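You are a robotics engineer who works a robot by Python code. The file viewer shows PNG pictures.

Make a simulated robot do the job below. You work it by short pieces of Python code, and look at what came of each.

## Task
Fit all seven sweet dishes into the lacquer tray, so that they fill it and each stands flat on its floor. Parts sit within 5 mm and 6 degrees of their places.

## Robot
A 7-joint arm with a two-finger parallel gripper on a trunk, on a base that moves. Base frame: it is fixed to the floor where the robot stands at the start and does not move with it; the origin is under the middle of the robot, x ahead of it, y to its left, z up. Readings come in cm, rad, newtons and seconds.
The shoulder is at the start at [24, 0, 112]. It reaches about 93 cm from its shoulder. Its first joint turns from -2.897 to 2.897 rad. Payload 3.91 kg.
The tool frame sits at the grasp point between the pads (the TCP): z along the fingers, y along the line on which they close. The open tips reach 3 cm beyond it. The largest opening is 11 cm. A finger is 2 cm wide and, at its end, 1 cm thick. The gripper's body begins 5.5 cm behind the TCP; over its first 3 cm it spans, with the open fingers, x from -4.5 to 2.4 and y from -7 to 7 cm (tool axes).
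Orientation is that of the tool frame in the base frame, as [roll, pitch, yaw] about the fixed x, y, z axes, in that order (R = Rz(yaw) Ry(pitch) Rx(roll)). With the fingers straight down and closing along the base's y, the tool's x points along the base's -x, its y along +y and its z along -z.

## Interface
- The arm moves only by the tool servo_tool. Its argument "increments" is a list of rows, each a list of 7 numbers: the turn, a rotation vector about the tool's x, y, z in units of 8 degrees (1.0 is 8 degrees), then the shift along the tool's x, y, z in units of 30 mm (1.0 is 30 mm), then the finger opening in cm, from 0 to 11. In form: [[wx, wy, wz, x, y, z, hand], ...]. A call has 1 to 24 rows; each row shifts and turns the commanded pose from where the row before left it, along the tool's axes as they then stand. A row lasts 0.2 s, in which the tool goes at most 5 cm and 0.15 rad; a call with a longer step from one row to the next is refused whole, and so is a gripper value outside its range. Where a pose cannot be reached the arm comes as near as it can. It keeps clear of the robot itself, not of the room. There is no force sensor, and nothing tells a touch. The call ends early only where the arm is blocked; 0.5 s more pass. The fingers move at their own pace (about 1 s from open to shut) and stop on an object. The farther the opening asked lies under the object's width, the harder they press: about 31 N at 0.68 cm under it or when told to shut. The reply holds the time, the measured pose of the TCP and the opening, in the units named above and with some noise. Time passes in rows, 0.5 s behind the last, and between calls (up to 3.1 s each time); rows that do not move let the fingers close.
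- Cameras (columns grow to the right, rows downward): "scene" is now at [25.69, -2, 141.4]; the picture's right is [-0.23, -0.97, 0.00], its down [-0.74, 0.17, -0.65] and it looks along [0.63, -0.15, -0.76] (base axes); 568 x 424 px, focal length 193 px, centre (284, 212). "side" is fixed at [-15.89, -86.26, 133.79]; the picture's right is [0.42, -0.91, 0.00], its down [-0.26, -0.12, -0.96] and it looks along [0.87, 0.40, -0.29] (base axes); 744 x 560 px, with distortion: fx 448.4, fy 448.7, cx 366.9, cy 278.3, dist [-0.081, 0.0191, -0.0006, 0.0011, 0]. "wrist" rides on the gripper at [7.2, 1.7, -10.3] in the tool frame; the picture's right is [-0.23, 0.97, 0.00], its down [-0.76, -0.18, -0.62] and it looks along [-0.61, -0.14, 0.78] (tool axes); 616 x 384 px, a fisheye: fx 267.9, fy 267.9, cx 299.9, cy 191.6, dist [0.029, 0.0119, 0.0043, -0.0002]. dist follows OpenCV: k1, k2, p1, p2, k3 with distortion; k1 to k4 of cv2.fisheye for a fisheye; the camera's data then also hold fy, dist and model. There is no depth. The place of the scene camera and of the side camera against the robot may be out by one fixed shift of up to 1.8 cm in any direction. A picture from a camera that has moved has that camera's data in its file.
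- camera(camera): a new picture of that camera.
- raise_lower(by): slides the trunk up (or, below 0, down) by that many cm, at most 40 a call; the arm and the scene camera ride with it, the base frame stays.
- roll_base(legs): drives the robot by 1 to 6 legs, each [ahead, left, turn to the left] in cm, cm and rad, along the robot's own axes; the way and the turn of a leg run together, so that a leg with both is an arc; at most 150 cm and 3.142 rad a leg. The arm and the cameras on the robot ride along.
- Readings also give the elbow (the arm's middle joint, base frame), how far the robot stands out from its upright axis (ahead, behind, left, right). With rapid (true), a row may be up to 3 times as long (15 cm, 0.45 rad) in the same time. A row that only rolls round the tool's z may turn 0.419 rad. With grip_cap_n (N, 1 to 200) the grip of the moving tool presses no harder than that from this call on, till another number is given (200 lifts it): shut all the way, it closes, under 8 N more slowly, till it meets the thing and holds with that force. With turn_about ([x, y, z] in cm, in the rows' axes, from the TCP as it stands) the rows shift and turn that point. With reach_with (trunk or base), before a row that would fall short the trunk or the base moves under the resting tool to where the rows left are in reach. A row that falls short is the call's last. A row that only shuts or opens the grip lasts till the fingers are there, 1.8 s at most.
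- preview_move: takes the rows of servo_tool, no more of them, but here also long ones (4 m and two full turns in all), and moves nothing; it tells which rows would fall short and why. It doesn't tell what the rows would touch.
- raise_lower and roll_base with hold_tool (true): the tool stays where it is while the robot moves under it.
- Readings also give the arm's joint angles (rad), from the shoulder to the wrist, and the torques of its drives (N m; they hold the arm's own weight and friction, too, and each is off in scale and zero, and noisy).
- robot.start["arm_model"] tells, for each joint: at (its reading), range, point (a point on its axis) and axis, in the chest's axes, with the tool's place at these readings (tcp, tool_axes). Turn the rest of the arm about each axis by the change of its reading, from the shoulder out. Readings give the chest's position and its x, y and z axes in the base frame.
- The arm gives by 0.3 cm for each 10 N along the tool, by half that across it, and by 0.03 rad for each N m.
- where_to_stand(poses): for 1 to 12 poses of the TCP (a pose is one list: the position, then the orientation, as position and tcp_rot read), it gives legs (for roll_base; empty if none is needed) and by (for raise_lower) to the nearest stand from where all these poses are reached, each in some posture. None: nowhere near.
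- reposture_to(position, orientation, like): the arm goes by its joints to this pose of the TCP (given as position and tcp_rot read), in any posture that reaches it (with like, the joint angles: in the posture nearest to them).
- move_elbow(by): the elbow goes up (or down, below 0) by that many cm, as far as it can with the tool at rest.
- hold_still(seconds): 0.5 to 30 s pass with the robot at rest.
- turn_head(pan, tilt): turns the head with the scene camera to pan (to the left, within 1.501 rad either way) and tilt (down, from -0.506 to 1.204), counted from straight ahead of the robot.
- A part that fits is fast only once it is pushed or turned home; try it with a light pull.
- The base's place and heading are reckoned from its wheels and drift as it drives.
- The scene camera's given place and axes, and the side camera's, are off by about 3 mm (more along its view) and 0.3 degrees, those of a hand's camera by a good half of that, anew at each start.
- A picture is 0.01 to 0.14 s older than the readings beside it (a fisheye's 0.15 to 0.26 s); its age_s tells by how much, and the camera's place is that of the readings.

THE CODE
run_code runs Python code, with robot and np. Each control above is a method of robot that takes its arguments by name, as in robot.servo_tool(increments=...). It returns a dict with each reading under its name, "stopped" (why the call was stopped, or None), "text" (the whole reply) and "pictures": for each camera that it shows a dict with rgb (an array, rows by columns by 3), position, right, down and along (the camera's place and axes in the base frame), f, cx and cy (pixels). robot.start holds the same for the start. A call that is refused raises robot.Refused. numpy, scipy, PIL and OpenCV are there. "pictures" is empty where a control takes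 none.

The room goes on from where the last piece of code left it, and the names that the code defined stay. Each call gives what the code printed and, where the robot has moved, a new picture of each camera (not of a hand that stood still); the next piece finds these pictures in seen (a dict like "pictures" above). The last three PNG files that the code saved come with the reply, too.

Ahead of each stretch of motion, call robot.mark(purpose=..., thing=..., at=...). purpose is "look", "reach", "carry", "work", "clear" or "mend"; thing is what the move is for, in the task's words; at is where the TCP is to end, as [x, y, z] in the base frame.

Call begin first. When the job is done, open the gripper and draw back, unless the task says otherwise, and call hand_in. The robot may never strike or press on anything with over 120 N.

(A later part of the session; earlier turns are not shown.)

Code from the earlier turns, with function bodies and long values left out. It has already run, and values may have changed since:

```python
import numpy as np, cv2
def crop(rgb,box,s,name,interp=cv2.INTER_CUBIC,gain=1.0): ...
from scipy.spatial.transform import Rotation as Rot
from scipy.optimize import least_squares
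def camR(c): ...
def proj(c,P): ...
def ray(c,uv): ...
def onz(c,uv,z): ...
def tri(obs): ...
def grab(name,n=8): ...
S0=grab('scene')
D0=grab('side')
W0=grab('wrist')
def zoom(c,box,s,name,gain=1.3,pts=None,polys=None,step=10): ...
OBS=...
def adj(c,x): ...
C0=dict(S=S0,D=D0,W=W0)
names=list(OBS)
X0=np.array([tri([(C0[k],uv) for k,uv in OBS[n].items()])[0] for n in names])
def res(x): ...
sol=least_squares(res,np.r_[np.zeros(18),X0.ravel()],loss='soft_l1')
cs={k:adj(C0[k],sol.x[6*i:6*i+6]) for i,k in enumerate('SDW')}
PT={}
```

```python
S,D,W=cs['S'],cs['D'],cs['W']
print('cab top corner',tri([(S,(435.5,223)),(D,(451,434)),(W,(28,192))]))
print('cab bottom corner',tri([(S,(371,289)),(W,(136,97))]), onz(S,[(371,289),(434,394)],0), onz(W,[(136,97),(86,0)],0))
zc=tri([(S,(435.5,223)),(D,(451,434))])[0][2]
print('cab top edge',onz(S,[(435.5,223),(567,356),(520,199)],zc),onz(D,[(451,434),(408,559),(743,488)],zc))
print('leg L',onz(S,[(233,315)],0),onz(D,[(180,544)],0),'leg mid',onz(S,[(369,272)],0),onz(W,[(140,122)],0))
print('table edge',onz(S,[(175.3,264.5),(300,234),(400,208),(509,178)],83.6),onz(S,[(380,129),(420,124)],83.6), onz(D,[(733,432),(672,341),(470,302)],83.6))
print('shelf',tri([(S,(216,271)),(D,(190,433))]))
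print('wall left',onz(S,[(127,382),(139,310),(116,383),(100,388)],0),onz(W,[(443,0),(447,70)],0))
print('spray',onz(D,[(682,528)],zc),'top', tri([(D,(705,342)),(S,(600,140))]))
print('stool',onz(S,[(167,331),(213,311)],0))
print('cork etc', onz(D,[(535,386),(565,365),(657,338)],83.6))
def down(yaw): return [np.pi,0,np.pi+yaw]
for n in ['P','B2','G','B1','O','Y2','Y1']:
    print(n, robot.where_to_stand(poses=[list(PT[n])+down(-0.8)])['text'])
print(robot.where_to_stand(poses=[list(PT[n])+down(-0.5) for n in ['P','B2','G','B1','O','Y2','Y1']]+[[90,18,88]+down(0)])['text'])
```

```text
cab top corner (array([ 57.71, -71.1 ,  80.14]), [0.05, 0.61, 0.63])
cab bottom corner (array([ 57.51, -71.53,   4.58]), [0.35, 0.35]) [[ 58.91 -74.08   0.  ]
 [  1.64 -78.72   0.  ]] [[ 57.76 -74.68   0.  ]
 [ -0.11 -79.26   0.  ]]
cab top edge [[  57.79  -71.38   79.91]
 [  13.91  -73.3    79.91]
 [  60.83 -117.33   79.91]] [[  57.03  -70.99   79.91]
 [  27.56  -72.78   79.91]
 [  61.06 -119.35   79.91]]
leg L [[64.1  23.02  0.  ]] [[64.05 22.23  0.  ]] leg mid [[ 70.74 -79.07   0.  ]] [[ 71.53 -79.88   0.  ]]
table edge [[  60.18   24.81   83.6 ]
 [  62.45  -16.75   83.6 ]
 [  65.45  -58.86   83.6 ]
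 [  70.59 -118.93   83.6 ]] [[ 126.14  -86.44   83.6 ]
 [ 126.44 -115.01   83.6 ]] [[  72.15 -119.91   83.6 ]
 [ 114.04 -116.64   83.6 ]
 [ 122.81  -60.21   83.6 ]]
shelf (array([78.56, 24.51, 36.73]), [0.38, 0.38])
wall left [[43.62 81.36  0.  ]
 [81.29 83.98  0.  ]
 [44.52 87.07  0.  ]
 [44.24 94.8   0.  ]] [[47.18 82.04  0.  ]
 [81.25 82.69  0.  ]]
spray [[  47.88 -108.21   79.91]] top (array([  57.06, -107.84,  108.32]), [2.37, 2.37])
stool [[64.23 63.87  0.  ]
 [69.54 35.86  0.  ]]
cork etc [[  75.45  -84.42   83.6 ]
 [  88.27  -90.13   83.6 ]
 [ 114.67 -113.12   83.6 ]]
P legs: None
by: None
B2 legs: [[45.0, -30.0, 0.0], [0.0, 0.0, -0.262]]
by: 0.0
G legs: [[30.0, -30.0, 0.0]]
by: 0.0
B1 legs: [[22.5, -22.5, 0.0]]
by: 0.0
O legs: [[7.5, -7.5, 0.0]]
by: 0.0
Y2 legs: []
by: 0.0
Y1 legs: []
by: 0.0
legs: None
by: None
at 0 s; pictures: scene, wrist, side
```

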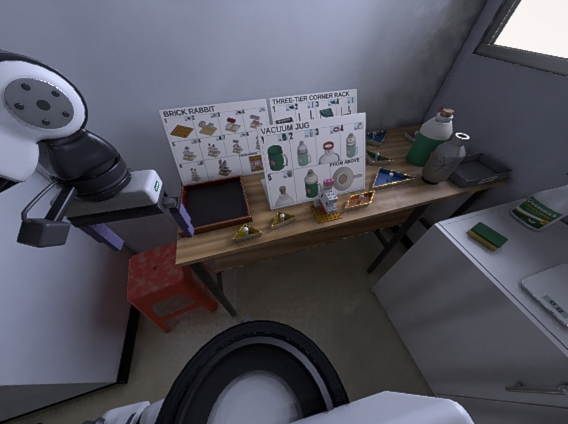

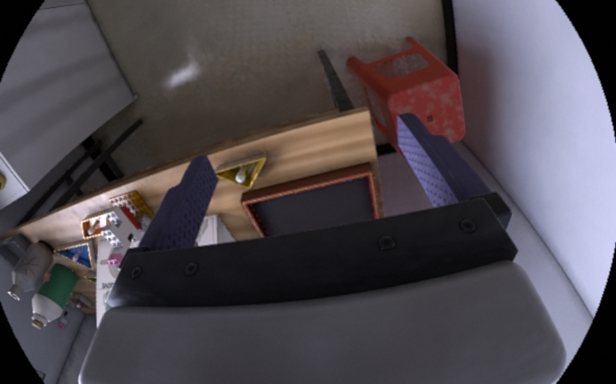

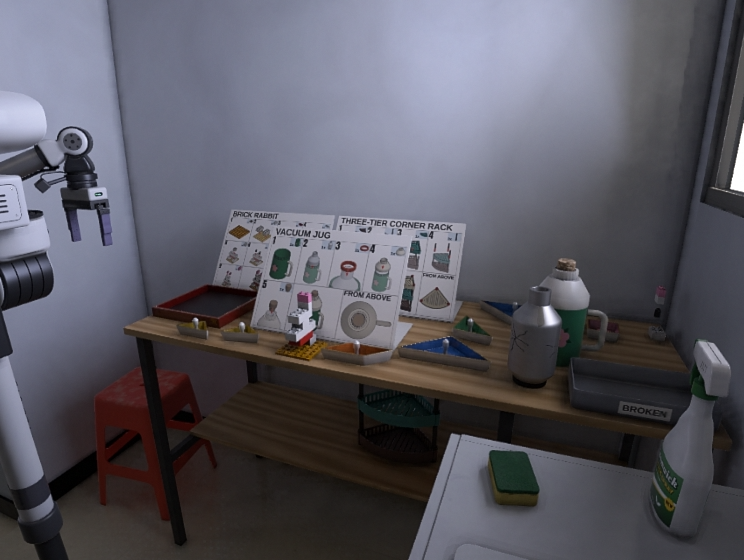

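```python
def zp(box,s,XY): return [(box[0]+(X+.5)/s-.5, box[1]+(Y+.5)/s-.5) for X,Y in XY]
def show(n,P):
    print(n,np.round(P,1).tolist(),'sides',np.round(np.linalg.norm(np.roll(P,-1,0)-P,axis=1),2),'mean',P.mean(0))
    return P
print('Y1 corner',tri([(W,zp((200,100),7,[(465,400)])[0]),(D,zp((115,275),9,[(553,452)])[0])]))
print('B1 corner',tri([(S,zp((330,110),8,[(403,457)])[0]),(D,zp((315,290),7,[(950,322)])[0])]))
print('O corner',tri([(S,zp((330,110),8,[(328,742)])[0]),(D,zp((315,290),7,[(345,460)])[0])]))
zr=86.0
show('Y1 W',onz(W,zp((200,100),7,[(100,510),(468,397),(350,628)]),zr))
show('Y1 S',onz(S,zp((170,165),8,[(745,540),(497,597),(597,468)]),zr))
show('Y2 S',onz(S,zp((170,165),8,[(1012,410),(808,497),(865,372)]),zr))
show('O S',onz(S,zp((330,110),8,[(118,785),(330,742),(362,643),(165,688)]),zr))
show('B1 S',onz(S,zp((330,110),8,[(340,617),(695,543),(403,455)]),zr))
show('B1 D',onz(D,zp((315,290),7,[(578,402),(1235,505),(950,322)]),zr))
show('G S',onz(S,zp((330,110),8,[(340,417),(517,403),(285,312)]),zr))
show('G D',onz(D,zp((315,290),7,[(960,272),(1247,335),(1060,177)]),zr))
show('B2 S',onz(S,zp((330,110),8,[(460,167),(412,262),(290,190)]),zr))
show('B2 D',onz(D,zp((315,290),7,[(1150,73),(1380,190),(1440,105)]),zr))
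r=robot.preview_move(increments=[[0,0,0,-(71.6-50.1)/3,(-43.9-15.8)/3,(114.1-90)/3,4]])
print(r)
r=robot.preview_move(increments=[[0,0,0,-(94-50.1)/3,(0-15.8)/3,(114.1-90)/3,4]])
print(r['text'])
r=robot.preview_move(increments=[[0,0,0,-(96-50.1)/3,(0-15.8)/3,(114.1-90)/3,4]])
print(r['text'])
```

```text
Y1 corner (array([63.82,  6.78, 86.31]), [0.0, 0.0])
B1 corner (array([ 88.22, -62.46,  86.36]), [0.15, 0.15])
O corner (array([ 68.97, -47.03,  86.2 ]), [0.1, 0.1])
Y1 W [[64.8, -3.5, 86.0], [63.9, 6.8, 86.0], [69.9, 1.6, 86.0]] sides [10.32  7.93  7.26] mean [66.22  1.64 86.  ]
Y1 S [[64.6, -3.9, 86.0], [64.0, 6.6, 86.0], [69.9, 1.9, 86.0]] sides [10.51  7.48  7.87] mean [66.16  1.51 86.  ]
Y2 S [[69.0, -17.0, 86.0], [66.2, -7.0, 86.0], [72.7, -10.9, 86.0]] sides [10.38  7.61  7.17] mean [ 69.29 -11.6   86.  ]
O S [[68.7, -35.9, 86.0], [69.0, -47.2, 86.0], [75.0, -52.4, 86.0], [74.3, -41.0, 86.0]] sides [11.27  7.97 11.43  7.53] mean [ 71.74 -44.13  86.  ]
B1 S [[77.1, -52.3, 86.0], [78.2, -74.5, 86.0], [89.0, -63.1, 86.0]] sides [22.23 15.71 16.11] mean [ 81.43 -63.33  86.  ]
B1 D [[76.9, -52.3, 86.0], [78.3, -74.4, 86.0], [88.7, -62.3, 86.0]] sides [22.13 15.95 15.5 ] mean [ 81.27 -62.98  86.  ]
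G S [[93.3, -61.5, 86.0], [92.2, -72.7, 86.0], [104.6, -64.0, 86.0]] sides [11.27 15.17 11.56] mean [ 96.66 -66.05  86.  ]
G D [[93.4, -61.5, 86.0], [91.9, -72.5, 86.0], [104.7, -62.8, 86.0]] sides [11.09 16.08 11.42] mean [ 96.68 -65.56  86.  ]
B2 S [[119.4, -86.0, 86.0], [108.3, -75.4, 86.0], [119.1, -72.2, 86.0]] sides [15.4  11.27 13.82] mean [115.61 -77.85  86.  ]
B2 D [[119.1, -63.6, 86.0], [108.6, -75.0, 86.0], [120.0, -76.1, 86.0]] sides [15.48 11.51 12.53] mean [115.89 -71.61  86.  ]
{'stopped': None, 'text': 'every row is in reach', 'every row is in reach': '', 'pictures': {}}
every row is in reach
every row is in reach
at 0 s; pictures: scene, wrist, side
```

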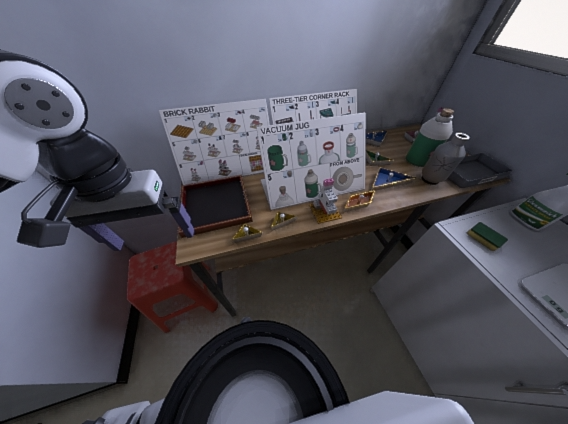

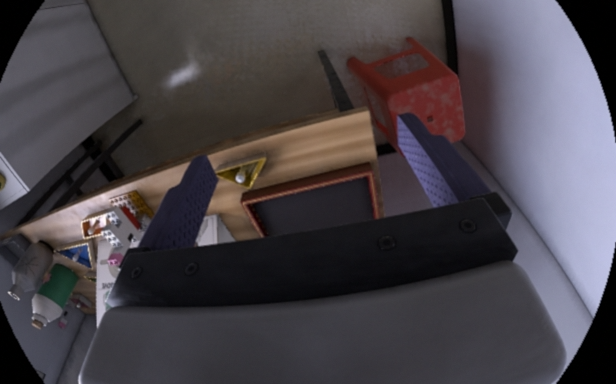

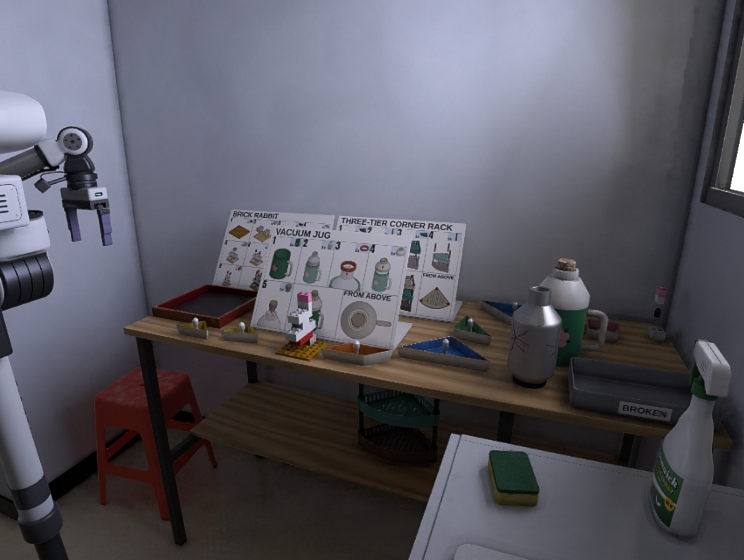

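```python
def ony(c,uv,y):
    d=ray(c,uv); o=np.array(c['position']); t=(y-o[1])/d[:,1]; return o+d*t[:,None]
pl=[proj(D,[[x,0,z] for z in np.linspace(30,140,30)]) for x in (10,14,18,24)]
zoom(D,(0,70,180,330),4,'a.png',gain=1.6,step=20,polys=pl,pts=proj(D,[[24,0,112],[24,0,122],[23.85,35.44,119.35],[50.1,15.82,114.12],[50.1,15.82,134.6],W0['position']]))
zoom(D,(0,300,180,560),4,'b.png',gain=1.6,step=20,polys=pl)
zoom(S,(0,40,210,270),5,'c.png',gain=1.6,step=20,pts=proj(S,[[50.1,15.82,114.12],[50.1,15.82,134.6],W0['position'],[50.1,15.82-5.5,111.12],[50.1,15.82+5.5,111.12]]))
```

```text
at 0 s; pictures: a.png, b.png, c.png
```

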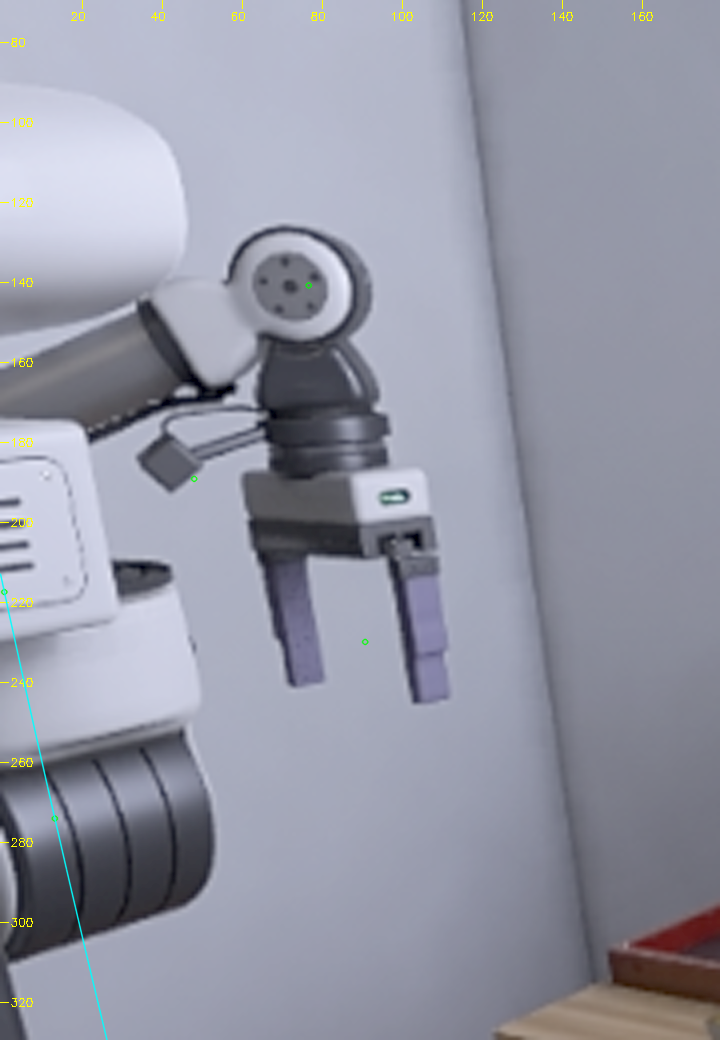

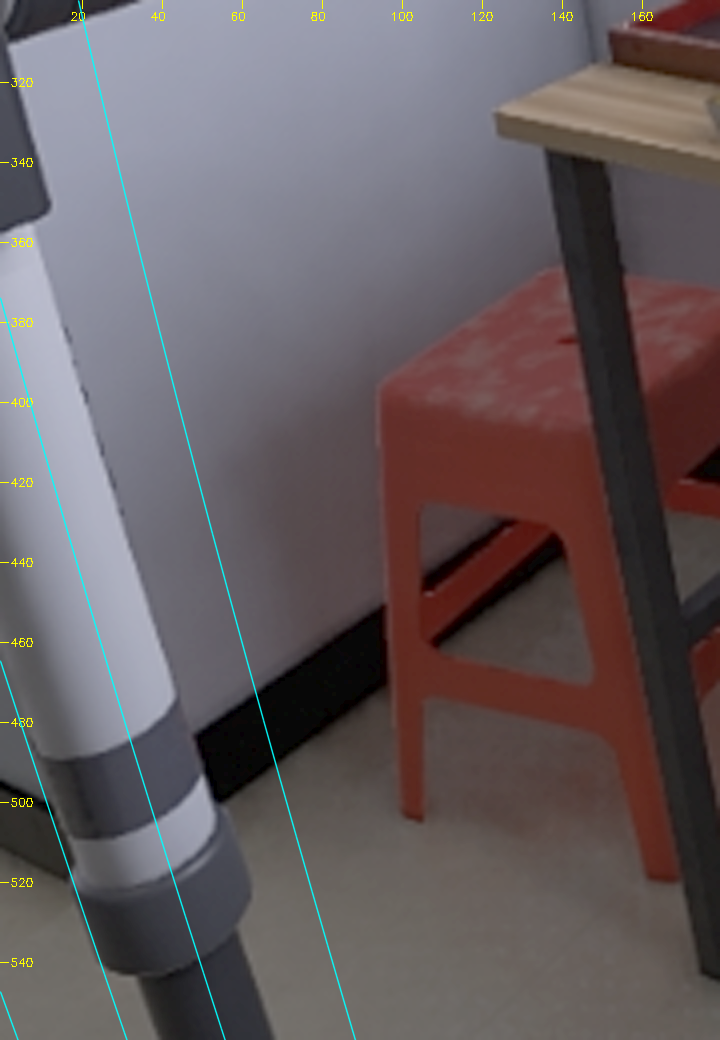

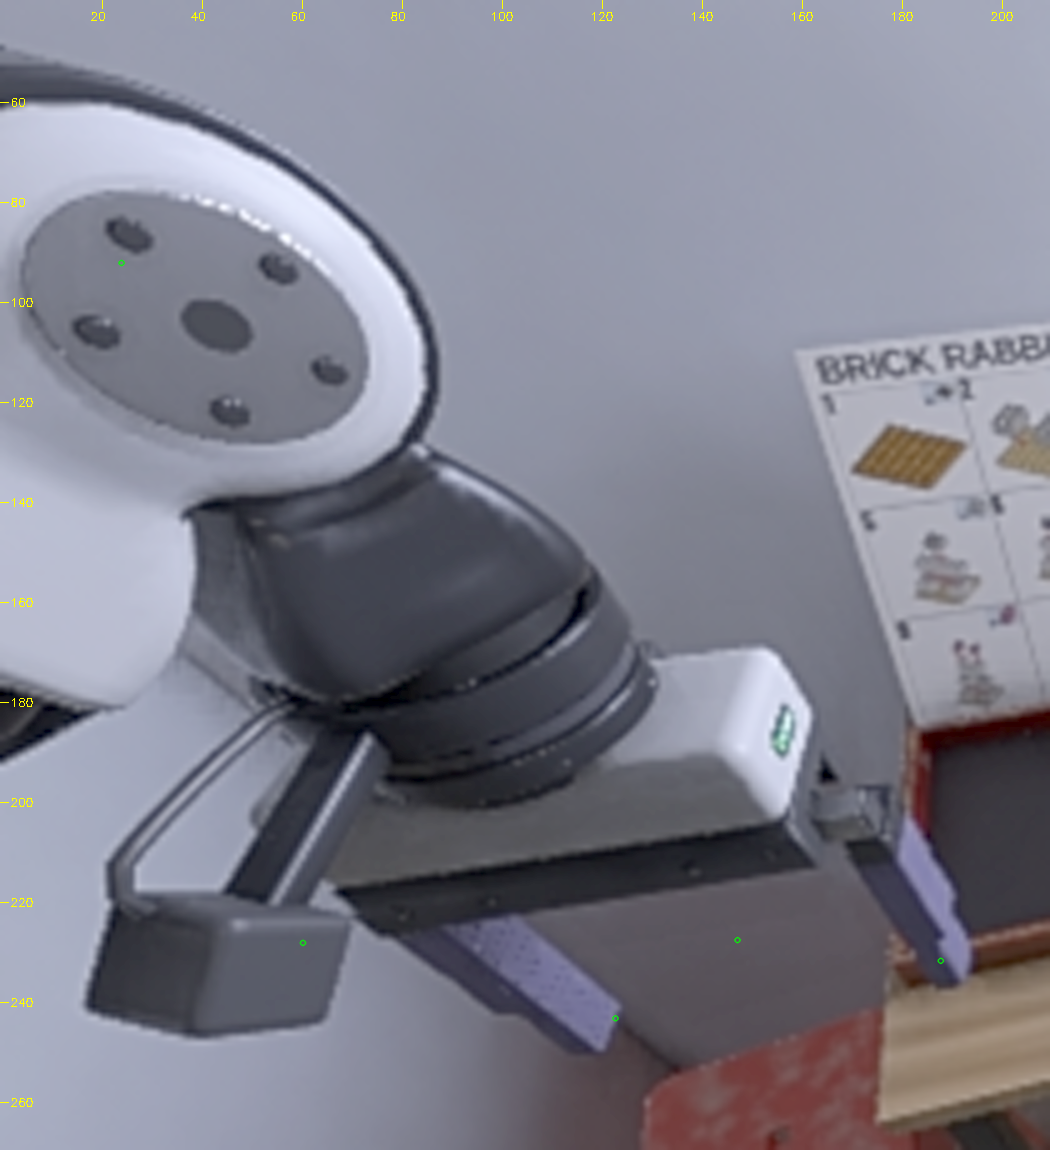

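```python
from scipy.interpolate import CubicSpline, PchipInterpolator
AM=robot.start['arm_model']
def fk(q):
    R=np.eye(3); t=np.zeros(3); pts=[]; axs=[]
    for i in range(7):
        p=np.array(AM['point'][i]); a=np.array(AM['axis'][i]); a=a/np.linalg.norm(a)
        pts.append(R@p+t); axs.append(R@a)
        Ri=Rot.from_rotvec(a*(q[i]-AM['at'][i])).as_matrix()
        t=R@(p-Ri@p)+t; R=R@Ri
    return R@np.array(AM['tcp'])+t, R@np.array(AM['tool_axes']).T, np.array(pts), np.array(axs)
RNG=np.array(AM['range'])
def Rz(a): return Rot.from_euler('z',a).as_matrix()
RD=np.diag([-1.,1,-1])
def Rtool(psi_deg,tilt_deg=0): # tilt about tool y
    return Rz(np.radians(psi_deg))@RD@Rot.from_euler('y',np.radians(tilt_deg)).as_matrix()
def simarm(q,poses,chest,Rc=np.eye(3)):
    q=np.array(q,float); out=[]
    for p,R in poses:
        pc=Rc.T@(p-chest); Rr=Rc.T@R
        for it in range(30):
            t,Rt,pts,axs=fk(q)
            e=np.r_[(pc-t)/100,Rot.from_matrix(Rr@Rt.T).as_rotvec()]
            if np.linalg.norm(e)<1e-4: break
            J=np.vstack([np.cross(axs,(t-pts)/100).T,axs.T])
            w=np.ones(7)
            for _ in range(3):
                Jw=J*w; dq=w*(Jw.T@np.linalg.solve(Jw@Jw.T+1e-5*np.eye(6),e))
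                dq*=min(1,.2/np.abs(dq).max())
                bad=((q+dq)<RNG[:,0])|((q+dq)>RNG[:,1])
                if not bad.any(): break
                w[bad]=0
            q=np.clip(q+dq,RNG[:,0],RNG[:,1])
        out.append((q.copy(),pts@Rc.T+chest,np.linalg.norm(e)))
    return out
def path(way,vmax=4.2,wmax=0.135,acc=1.4,endv=0.5):
    """way: list of (x,y,z,psi,tilt,grip); smooth curve, rows with eased speed"""
    Wy=np.array(way,float)
    seg=np.maximum(np.linalg.norm(np.diff(Wy[:,:3],axis=0),axis=1),np.radians(np.hypot(np.diff(Wy[:,3]),np.diff(Wy[:,4])))*vmax/wmax)
    s=np.r_[0,np.cumsum(np.maximum(seg,1e-3))]
    f=PchipInterpolator(s,Wy,axis=0); ss=np.linspace(0,s[-1],2000); Q=f(ss)
    d=np.maximum(np.linalg.norm(np.diff(Q[:,:3],axis=0),axis=1),np.radians(np.hypot(np.diff(Q[:,3]),np.diff(Q[:,4])))*vmax/wmax)+1e-9
    L=np.r_[0,np.cumsum(d)]; Lm=(L[1:]+L[:-1])/2
    v=np.minimum(vmax,np.minimum(np.sqrt(2*acc*Lm+.25),np.sqrt(2*acc*.7*(L[-1]-Lm)+endv**2)))
    T=np.r_[0,np.cumsum(d/v)]; n=max(1,int(np.ceil(T[-1])))
    return f(np.interp(np.linspace(0,T[-1],n+1),T,ss))[1:]
def torows(p,R,Q):
    rows=[]
    for x in Q:
        Rn=Rtool(x[3],x[4]); w=Rot.from_matrix(R.T@Rn).as_rotvec()/np.radians(8); d=R.T@(x[:3]-p)/3
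        rows.append([float(a) for a in (*w,*d,np.clip(x[5],0,11))]); p=x[:3]; R=Rn
    return rows
CUR=robot.start
def pose(r=None):
    r=r or CUR
    return np.array(r['position'],float),Rot.from_euler('xyz',r['tcp_rot']).as_matrix()
def brief(r): print({k:r[k] for k in('stopped','time_s','position','tcp_rot','finger_gap','joint angles','elbow','chest position','robot x, y, heading')})
# paper check of first reach + carry from stand A
chestA=np.array([27,-22,116.5])
Q=path([(63.1,-6.2,118.6,0,0,11),(70,-40,112,0,0,6),(80,-61,102,0,0,5),(81.1,-62.9,90,0,0,5)])
Q2=path([(81.1,-62.9,90,0,0,0),(80.5,-62.5,100,0,0,0),(70,-50,108,25,0,0),(67,-28,109,70,0,0),(71,-2,108,125,0,0),(86,12,102,176,0,0),(91.3,12.9,95,180,0,0)])
print(len(Q),len(Q2))
o=simarm(CUR['joint angles'],[(x[:3],Rtool(x[3],x[4])) for x in np.r_[Q,Q2]],chestA)
for x,(q,pts,e) in list(zip(np.r_[Q,Q2],o))[::3]: print(x[:4],q,pts[3],round(e,4))
```

```text
21 32
[ 63.19  -7.33 118.52   0.  ] [-1.64  1.73  0.93  2.25  1.02  1.94  2.37] [ 37.46  13.34 124.22] 0.0
[ 64.5  -17.39 117.32   0.  ] [-1.44  1.86  0.97  2.32  0.94  1.77  2.1 ] [ 44.44  11.26 128.61] 0.0
[ 66.97 -29.07 114.95   0.  ] [-1.1   2.02  1.14  2.29  0.96  1.57  1.85] [ 54.36   4.78 133.53] 0.0
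[ 70.13 -40.42 111.88   0.  ] [-0.69  2.11  1.39  2.13  1.02  1.43  1.7 ] [ 62.68  -5.17 135.62] 0.0
[ 74.73 -51.19 108.57   0.  ] [-0.3   2.07  1.62  1.84  1.09  1.4   1.67] [ 68.25 -15.9  133.67] 0.0
[ 79.73 -60.53 102.88   0.  ] [0.01 1.93 1.8  1.48 1.18 1.39 1.73] [ 70.93 -25.81 128.45] 0.0
[ 81.04 -62.8   92.8    0.  ] [0.11 1.78 1.92 1.38 1.29 1.28 1.74] [ 71.94 -29.07 122.65] 0.0
[ 81.09 -62.9   91.18   0.  ] [0.11 1.75 1.93 1.36 1.31 1.26 1.74] [ 72.02 -29.37 121.76] 0.0
[ 79.91 -62.02 101.46   0.72] [0.06 1.9  1.82 1.43 1.2  1.38 1.72] [ 71.05 -27.38 127.46] 0.0
[ 72.28 -54.13 107.    16.57] [-0.21  2.1   1.69  1.85  1.08  1.33  1.31] [ 68.28 -18.85 134.39] 0.0
[ 68.47 -43.14 108.54  38.91] [-0.6   2.16  1.5   2.17  1.04  1.31  0.94] [ 63.68  -8.09 136.58] 0.0
[ 67.12 -31.95 108.97  61.82] [-1.02  2.16  1.36  2.35  1.    1.3   0.75] [ 55.32   1.36 137.17] 0.0
[ 67.37 -20.61 108.92  84.73] [-1.41  2.13  1.32  2.39  1.01  1.33  0.68] [ 45.23   7.17 136.25] 0.0
[ 69.1   -9.15 108.49 107.63] [-1.64  2.1   1.41  2.27  1.06  1.35  0.64] [ 38.4    8.93 135.2 ] 0.0
[ 71.79  -0.17 107.79 130.54] [-1.67  2.1   1.55  2.07  1.08  1.34  0.51] [ 37.47   9.15 134.88] 0.0
[ 76.93   6.38 106.22 153.44] [-1.54  2.08  1.72  1.81  1.09  1.33  0.29] [ 41.59   9.46 133.75] 0.0
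[ 85.41  11.83 102.37 175.25] [-1.28  1.97  1.9   1.41  1.11  1.34  0.07] [ 49.97   9.14 129.55] 0.0
[ 90.77  12.88  95.82 179.86] [-1.1   1.83  1.99  1.16  1.16  1.31  0.05] [ 55.82   7.92 124.19] 0.0
at 0 s; pictures: none, as the robot has not moved
```

```python
robot.mark(purpose="reach",thing="front large blue sweet dish",at=[81.1,-62.9,90])
r=robot.raise_lower(by=4.5); brief(r)
CUR=robot.roll_base(legs=[[13,-22,0]]); brief(CUR); print(CUR['text'])
```

```text
{'stopped': None, 'time_s': 1.2, 'position': [50.07, 15.99, 118.46], 'tcp_rot': [3.141, 0.0, 3.141], 'finger_gap': 10.99, 'joint angles': [-1.656, 1.719, 0.925, 2.225, 1.025, 1.962, 2.412], 'elbow': [24.09, 35.3, 123.73], 'chest position': [14.0, 0.05, 116.26], 'robot x, y, heading': [-0.1, 0.25, -0.0]}
{'stopped': None, 'time_s': 3.6, 'position': [62.71, -5.83, 118.66], 'tcp_rot': [3.141, 0.0, 3.137], 'finger_gap': 10.99, 'joint angles': [-1.656, 1.721, 0.925, 2.225, 1.025, 1.963, 2.412], 'elbow': [36.79, 13.62, 123.86], 'chest position': [26.71, -21.7, 116.12], 'robot x, y, heading': [12.36, -21.53, -0.004]}
time_s: 3.6
position: [62.71, -5.83, 118.66]
tcp_rot: [3.141, 0.0, 3.137]
finger_gap: 10.99
joint angles: [-1.656, 1.721, 0.925, 2.225, 1.025, 1.963, 2.412]
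joint torques: [0.06, 11.33, -5.51, -3.45, 0.16, -0.02, 0.1]
elbow: [36.79, 13.62, 123.86]
trunk travel left (down, up): [-67.7, 0.6]
robot x, y, heading: [12.36, -21.53, -0.004]
stands out: [55.2, 34.0, 42.7, 34.0]
chest position: [26.71, -21.7, 116.12]
chest axes: [[1.0, -0.0053, 0.0005], [0.0053, 1.0, -0.0003], [-0.0005, 0.0003, 1.0]]
head pan, tilt: [-0.227, 0.862]
at 4 s; pictures: scene, wrist, side
```

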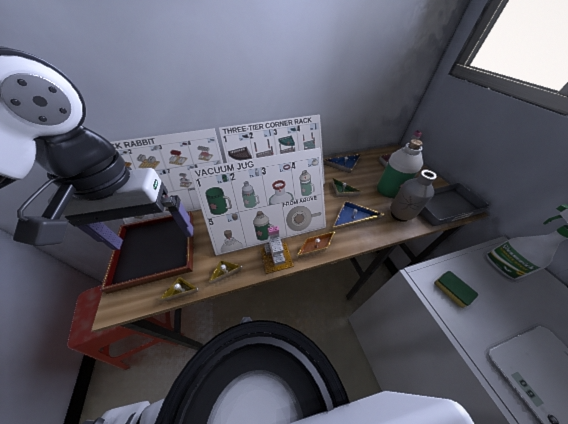

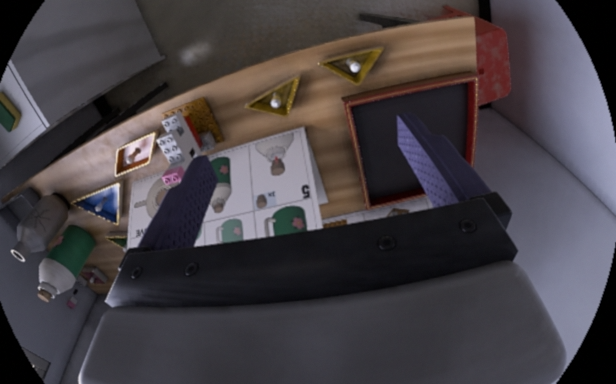

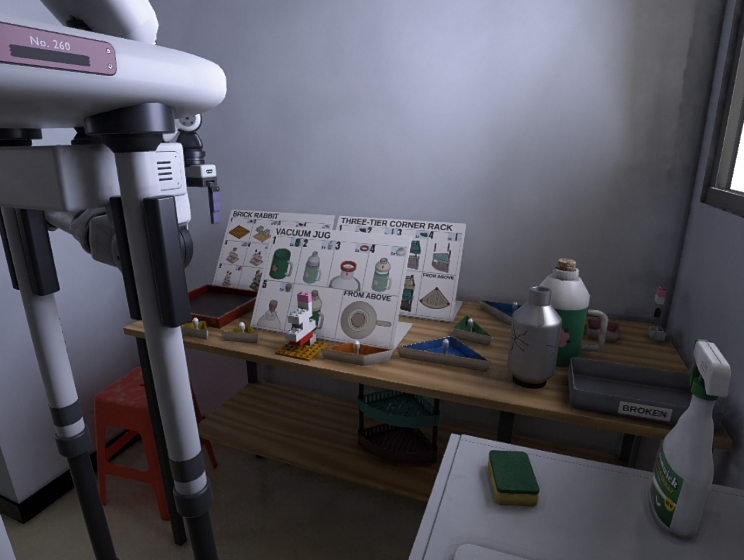

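```python
S1=grab('scene'); D1=grab('side'); W1=grab('wrist')
o=np.array(D['position'])[:2]
def az(uv): d=ray(D,uv)[0]; return d[:2]/np.linalg.norm(d[:2])
d0=az((33,500)); dR=az((189,475)); dL=az((66,420))
b0=np.array([-.1,.25]); b1=np.array([12.36,-21.53])
t=np.linalg.solve(np.c_[d0,-dR],b0-b1); print('right col',o+d0*t[0]-b0)
t=np.linalg.solve(np.c_[d0,-dL],b0-b1); print('alt',o+d0*t[0]-b0)
cr=o+d0*np.linalg.solve(np.c_[d0,-dR],b0-b1)[0]-b0
print('left col mirrored px',proj(D,[[b1[0]+cr[0],b1[1]-cr[1],65]]))
zoom(W1,(235,30,490,215),6,'a.png')
zoom(S1,(300,130,450,265),8,'b.png')
zoom(W1,(30,110,200,310),6,'c.png')
```

```text
right col [ 11.12 -16.86]
alt [ 63.71 120.6 ]
left col mirrored px [[ 80.18 500.35]]
at 4 s; pictures: a.png, b.png, c.png
```

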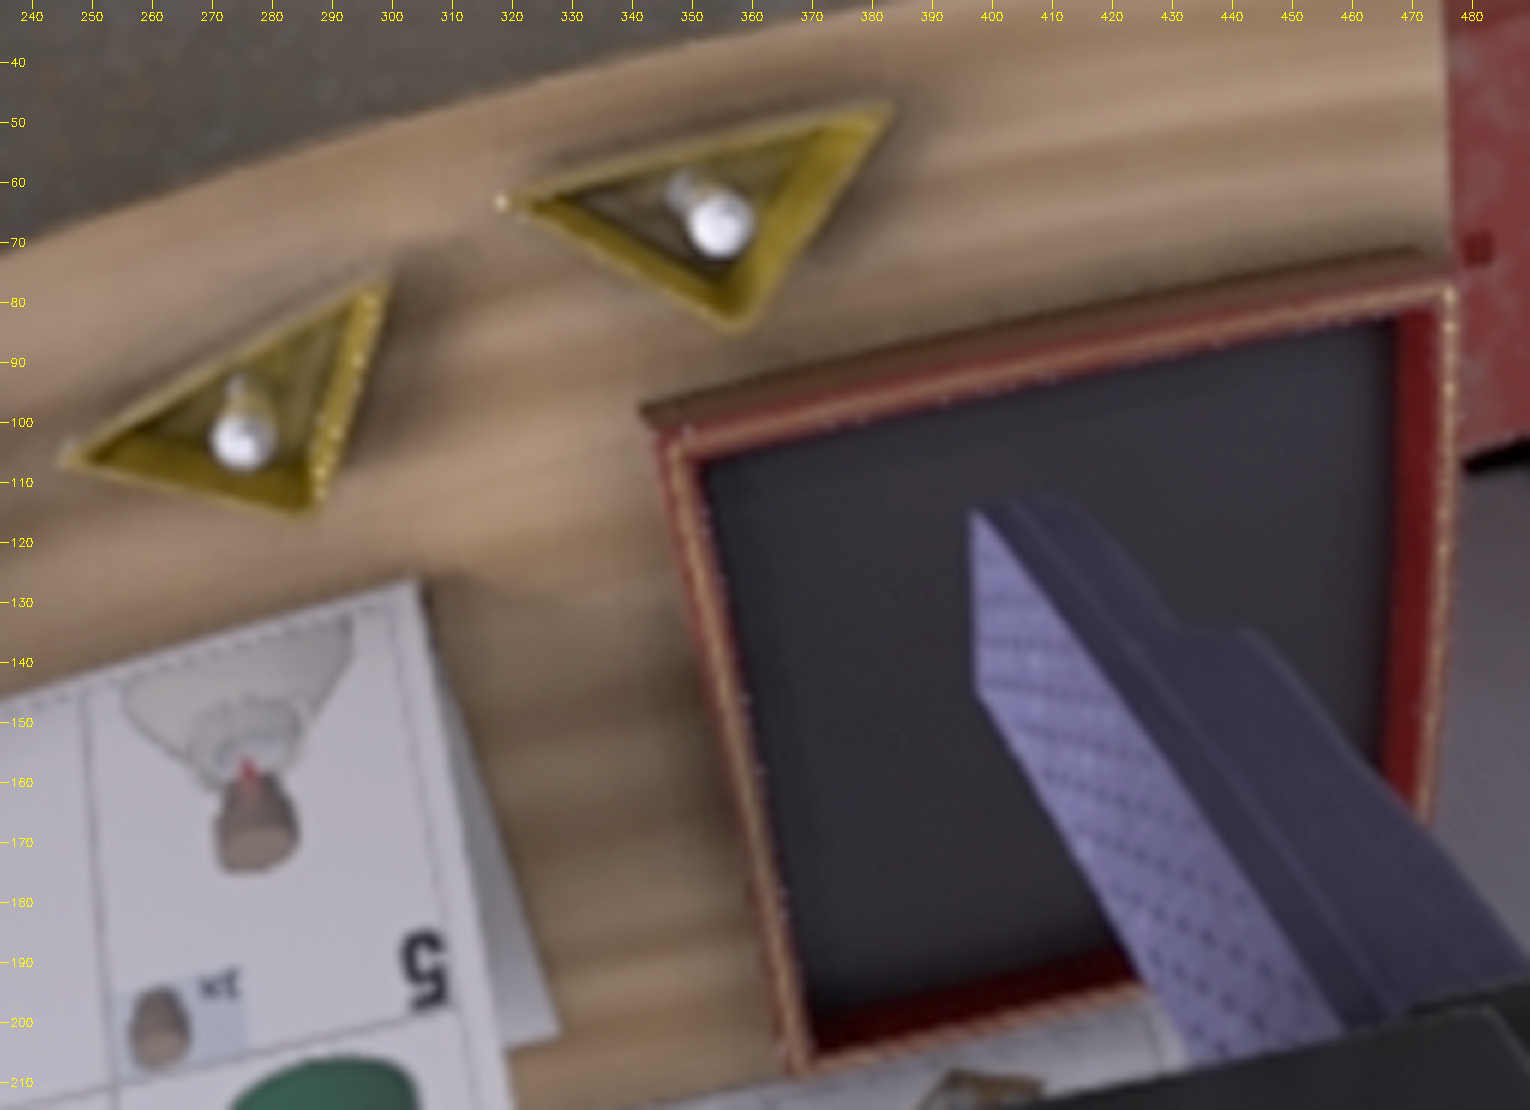

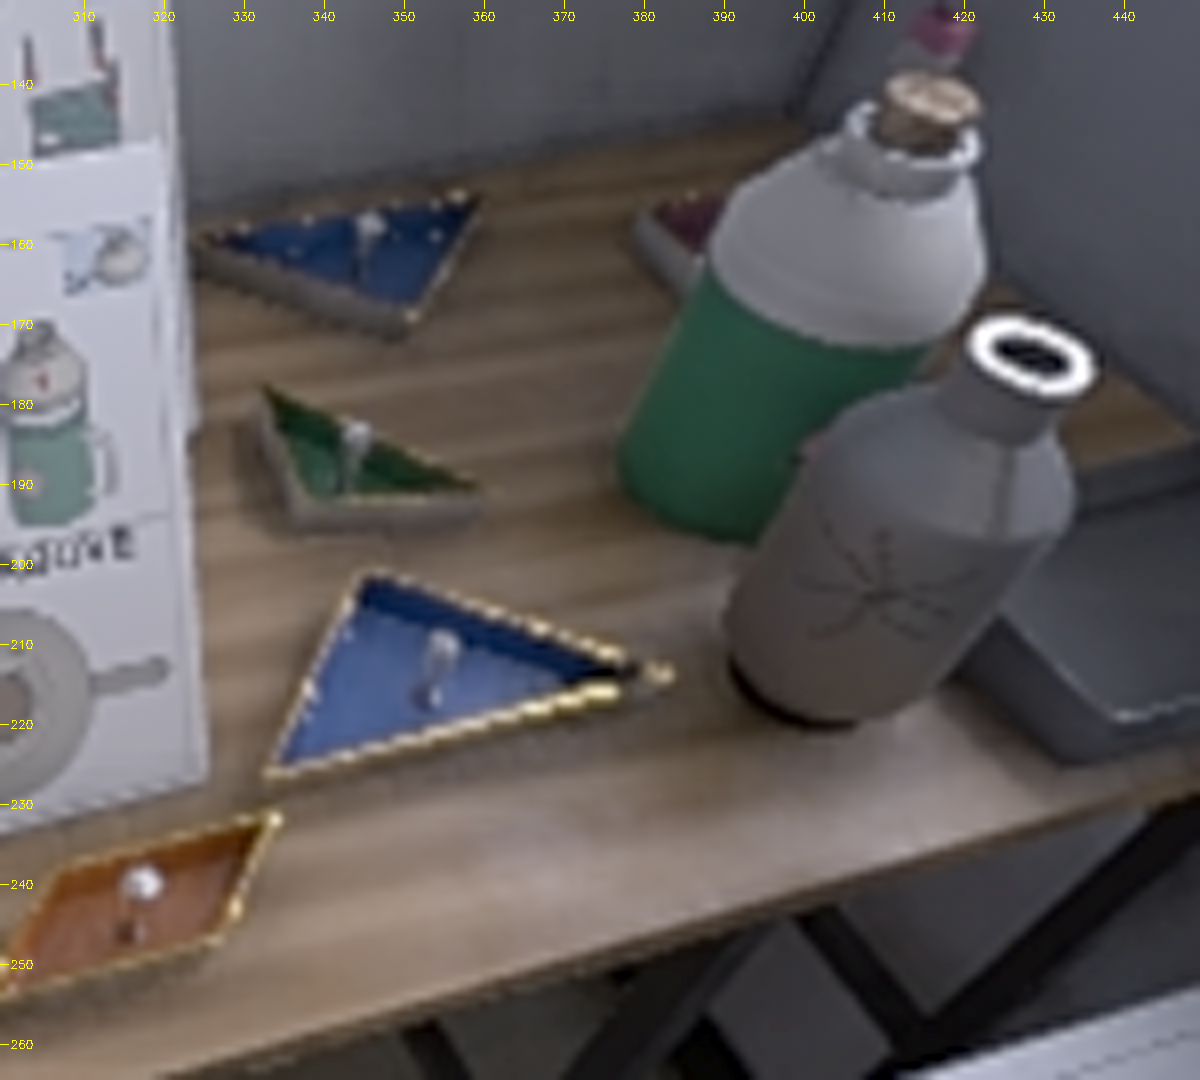

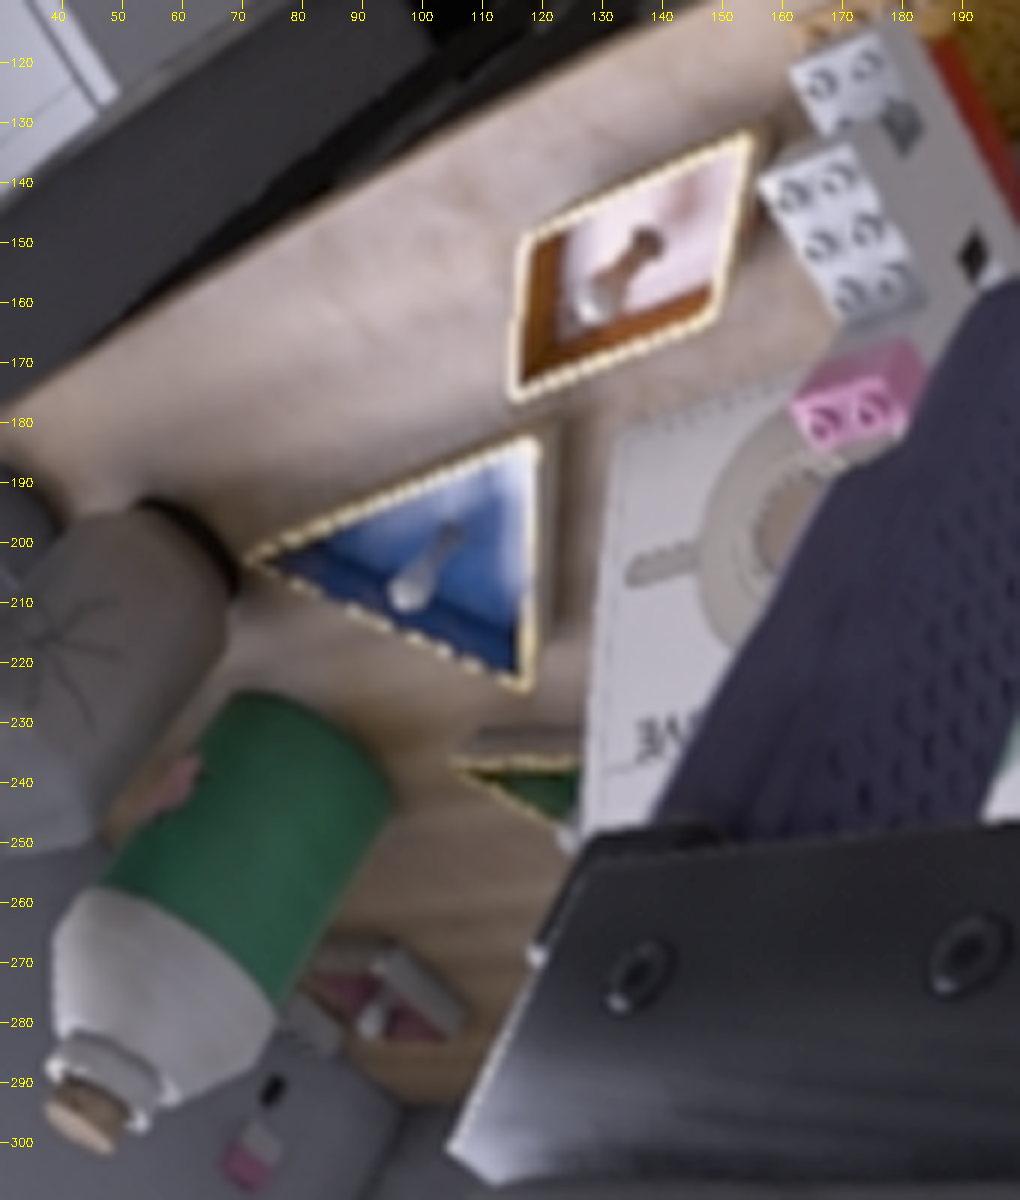

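```python
xS=sol.x[0:6].copy()
S1a=adj(S1,xS)
o1={'Y1':dict(W=zp((235,30),6,[(721,225)])[0]),'Y2':dict(W=zp((235,30),6,[(242,440)])[0]),
 'O':dict(W=zp((30,110),6,[(593,305)])[0],S=zp((300,130),8,[(142,883)])[0]),
 'B1':dict(W=zp((30,110),6,[(408,592)])[0],S=zp((300,130),8,[(442,647)])[0]),
 'G':dict(S=zp((300,130),8,[(357,436)])[0]),'B2':dict(S=zp((300,130),8,[(370,227)])[0]),
 'P':dict(W=zp((30,110),6,[(370,1023)])[0])}
for n,o in o1.items():
    print(n,PT[n],[(k,onz(W1 if k=='W' else S1a,uv,87.8)[0]) for k,uv in o.items()])
print('tray',onz(W1,zp((235,30),6,[(675,445),(1449,293),(797,1067)]),86.5))
def rowsto(way,start=None,**kw):
    p,R=pose(start)
    e=Rot.from_matrix(R).as_matrix(); 
    psi=np.degrees(np.arctan2(-R[0,1],R[1,1])); psi+=360*np.round((PSI-psi)/360)
    tilt=np.degrees(Rot.from_matrix(Rtool(psi).T@R).as_rotvec()[1])
    Q=path([(*p,psi,tilt,GRIP)]+list(way),**kw)
    return torows(p,R,Q),Q
PSI=0; GRIP=11
def go(way,preview=False,cap=None,**kw):
    global CUR,PSI,GRIP
    rows,Q=rowsto(way,**kw)
    if preview:
        k=int(np.ceil(len(rows)/24))
        if k==1: rr=rows
        else: p,R=pose(); rr=torows(p,R,np.r_[Q[k-1:-1:k],Q[-1:]][-24:])
        print(len(rows),'rows;',robot.preview_move(increments=rr)['text']); return Q
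    assert len(rows)<=24,len(rows)
    a=dict(increments=rows)
    if cap: a['grip_cap_n']=cap
    CUR=robot.servo_tool(**a); PSI=Q[-1,3]; GRIP=Q[-1,5]; brief(CUR)
    p,R=pose(); print('err',p-Q[-1,:3],np.degrees(Rot.from_matrix(R@Rtool(*Q[-1,3:5]).T).as_rotvec()))
    return Q
Q=go([(69,-38,112,0,0,7),(79.5,-61.5,98,0,0,4.5)],preview=True)
```

```text
Y1 [65.87  1.55 87.89] [('W', array([65.97,  1.96, 87.8 ]))]
Y2 [ 69.03 -11.76  87.79] [('W', array([ 69.01, -11.44,  87.8 ]))]
O [ 71.58 -43.93  87.75] [('W', array([ 71.56, -43.86,  87.8 ])), ('S', array([ 71.39, -43.83,  87.8 ]))]
B1 [ 81.12 -62.94  87.62] [('W', array([ 80.93, -62.83,  87.8 ])), ('S', array([ 80.87, -62.78,  87.8 ]))]
G [ 96.55 -65.56  87.68] [('S', array([ 96.27, -65.39,  87.8 ]))]
B2 [115.48 -74.88  87.54] [('S', array([114.76, -74.83,  87.8 ]))]
P [110.41 -97.29  88.22] [('W', array([110.91, -98.51,  87.8 ]))]
tray [[72.25 -0.05 86.5 ]
 [71.01 24.05 86.5 ]
 [96.29  1.23 86.5 ]]
18 rows; every row is in reach
at 4 s; pictures: scene, wrist, side
```

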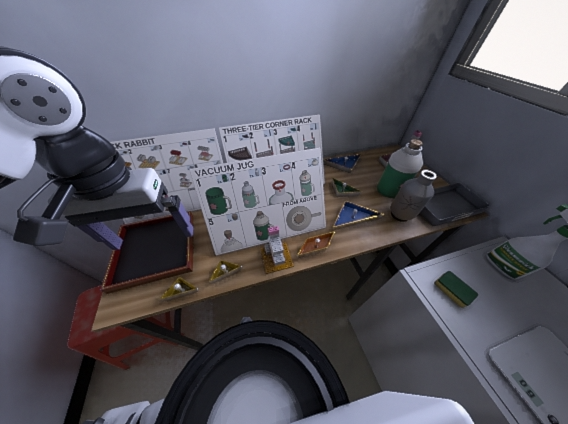

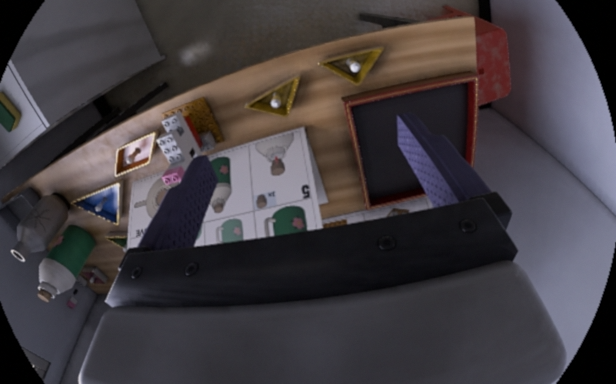

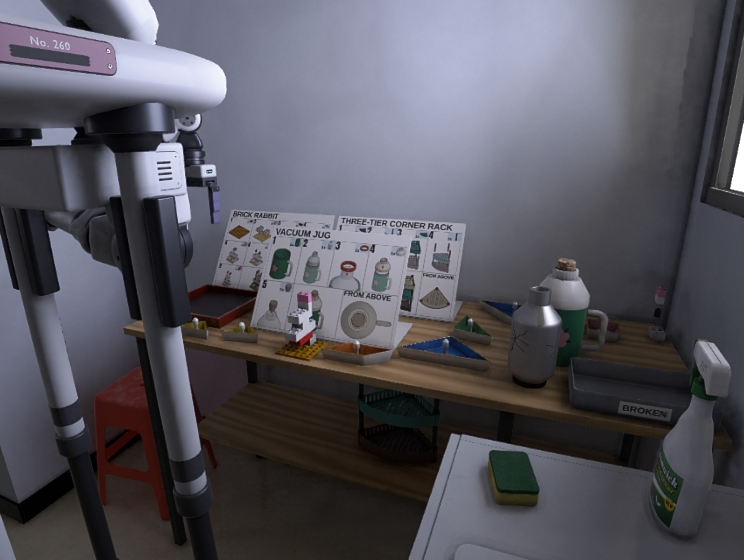

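```python
robot.mark(purpose="reach",thing="front large blue sweet dish",at=[81.0,-62.8,90])
Q=go([(69,-38,113,0,0,7),(78.5,-59,104,0,0,5),(80.7,-62.7,96,0,0,4.5)])
W2=grab('wrist'); zoom(W2,(100,20,500,260),4,'a.png',step=20)
```

```text
{'stopped': None, 'time_s': 8.1, 'position': [80.81, -62.95, 95.92], 'tcp_rot': [3.139, -0.001, 3.141], 'finger_gap': 4.47, 'joint angles': [0.073, 1.703, 1.73, 1.367, 1.407, 1.445, 1.717], 'elbow': [72.15, -27.9, 120.37], 'chest position': [26.67, -21.73, 116.3], 'robot x, y, heading': [12.38, -21.56, -0.004]}
err [ 0.11 -0.25 -0.08] [ 0.15  0.06 -0.03]
at 8 s; pictures: scene, wrist, side, a.png
```

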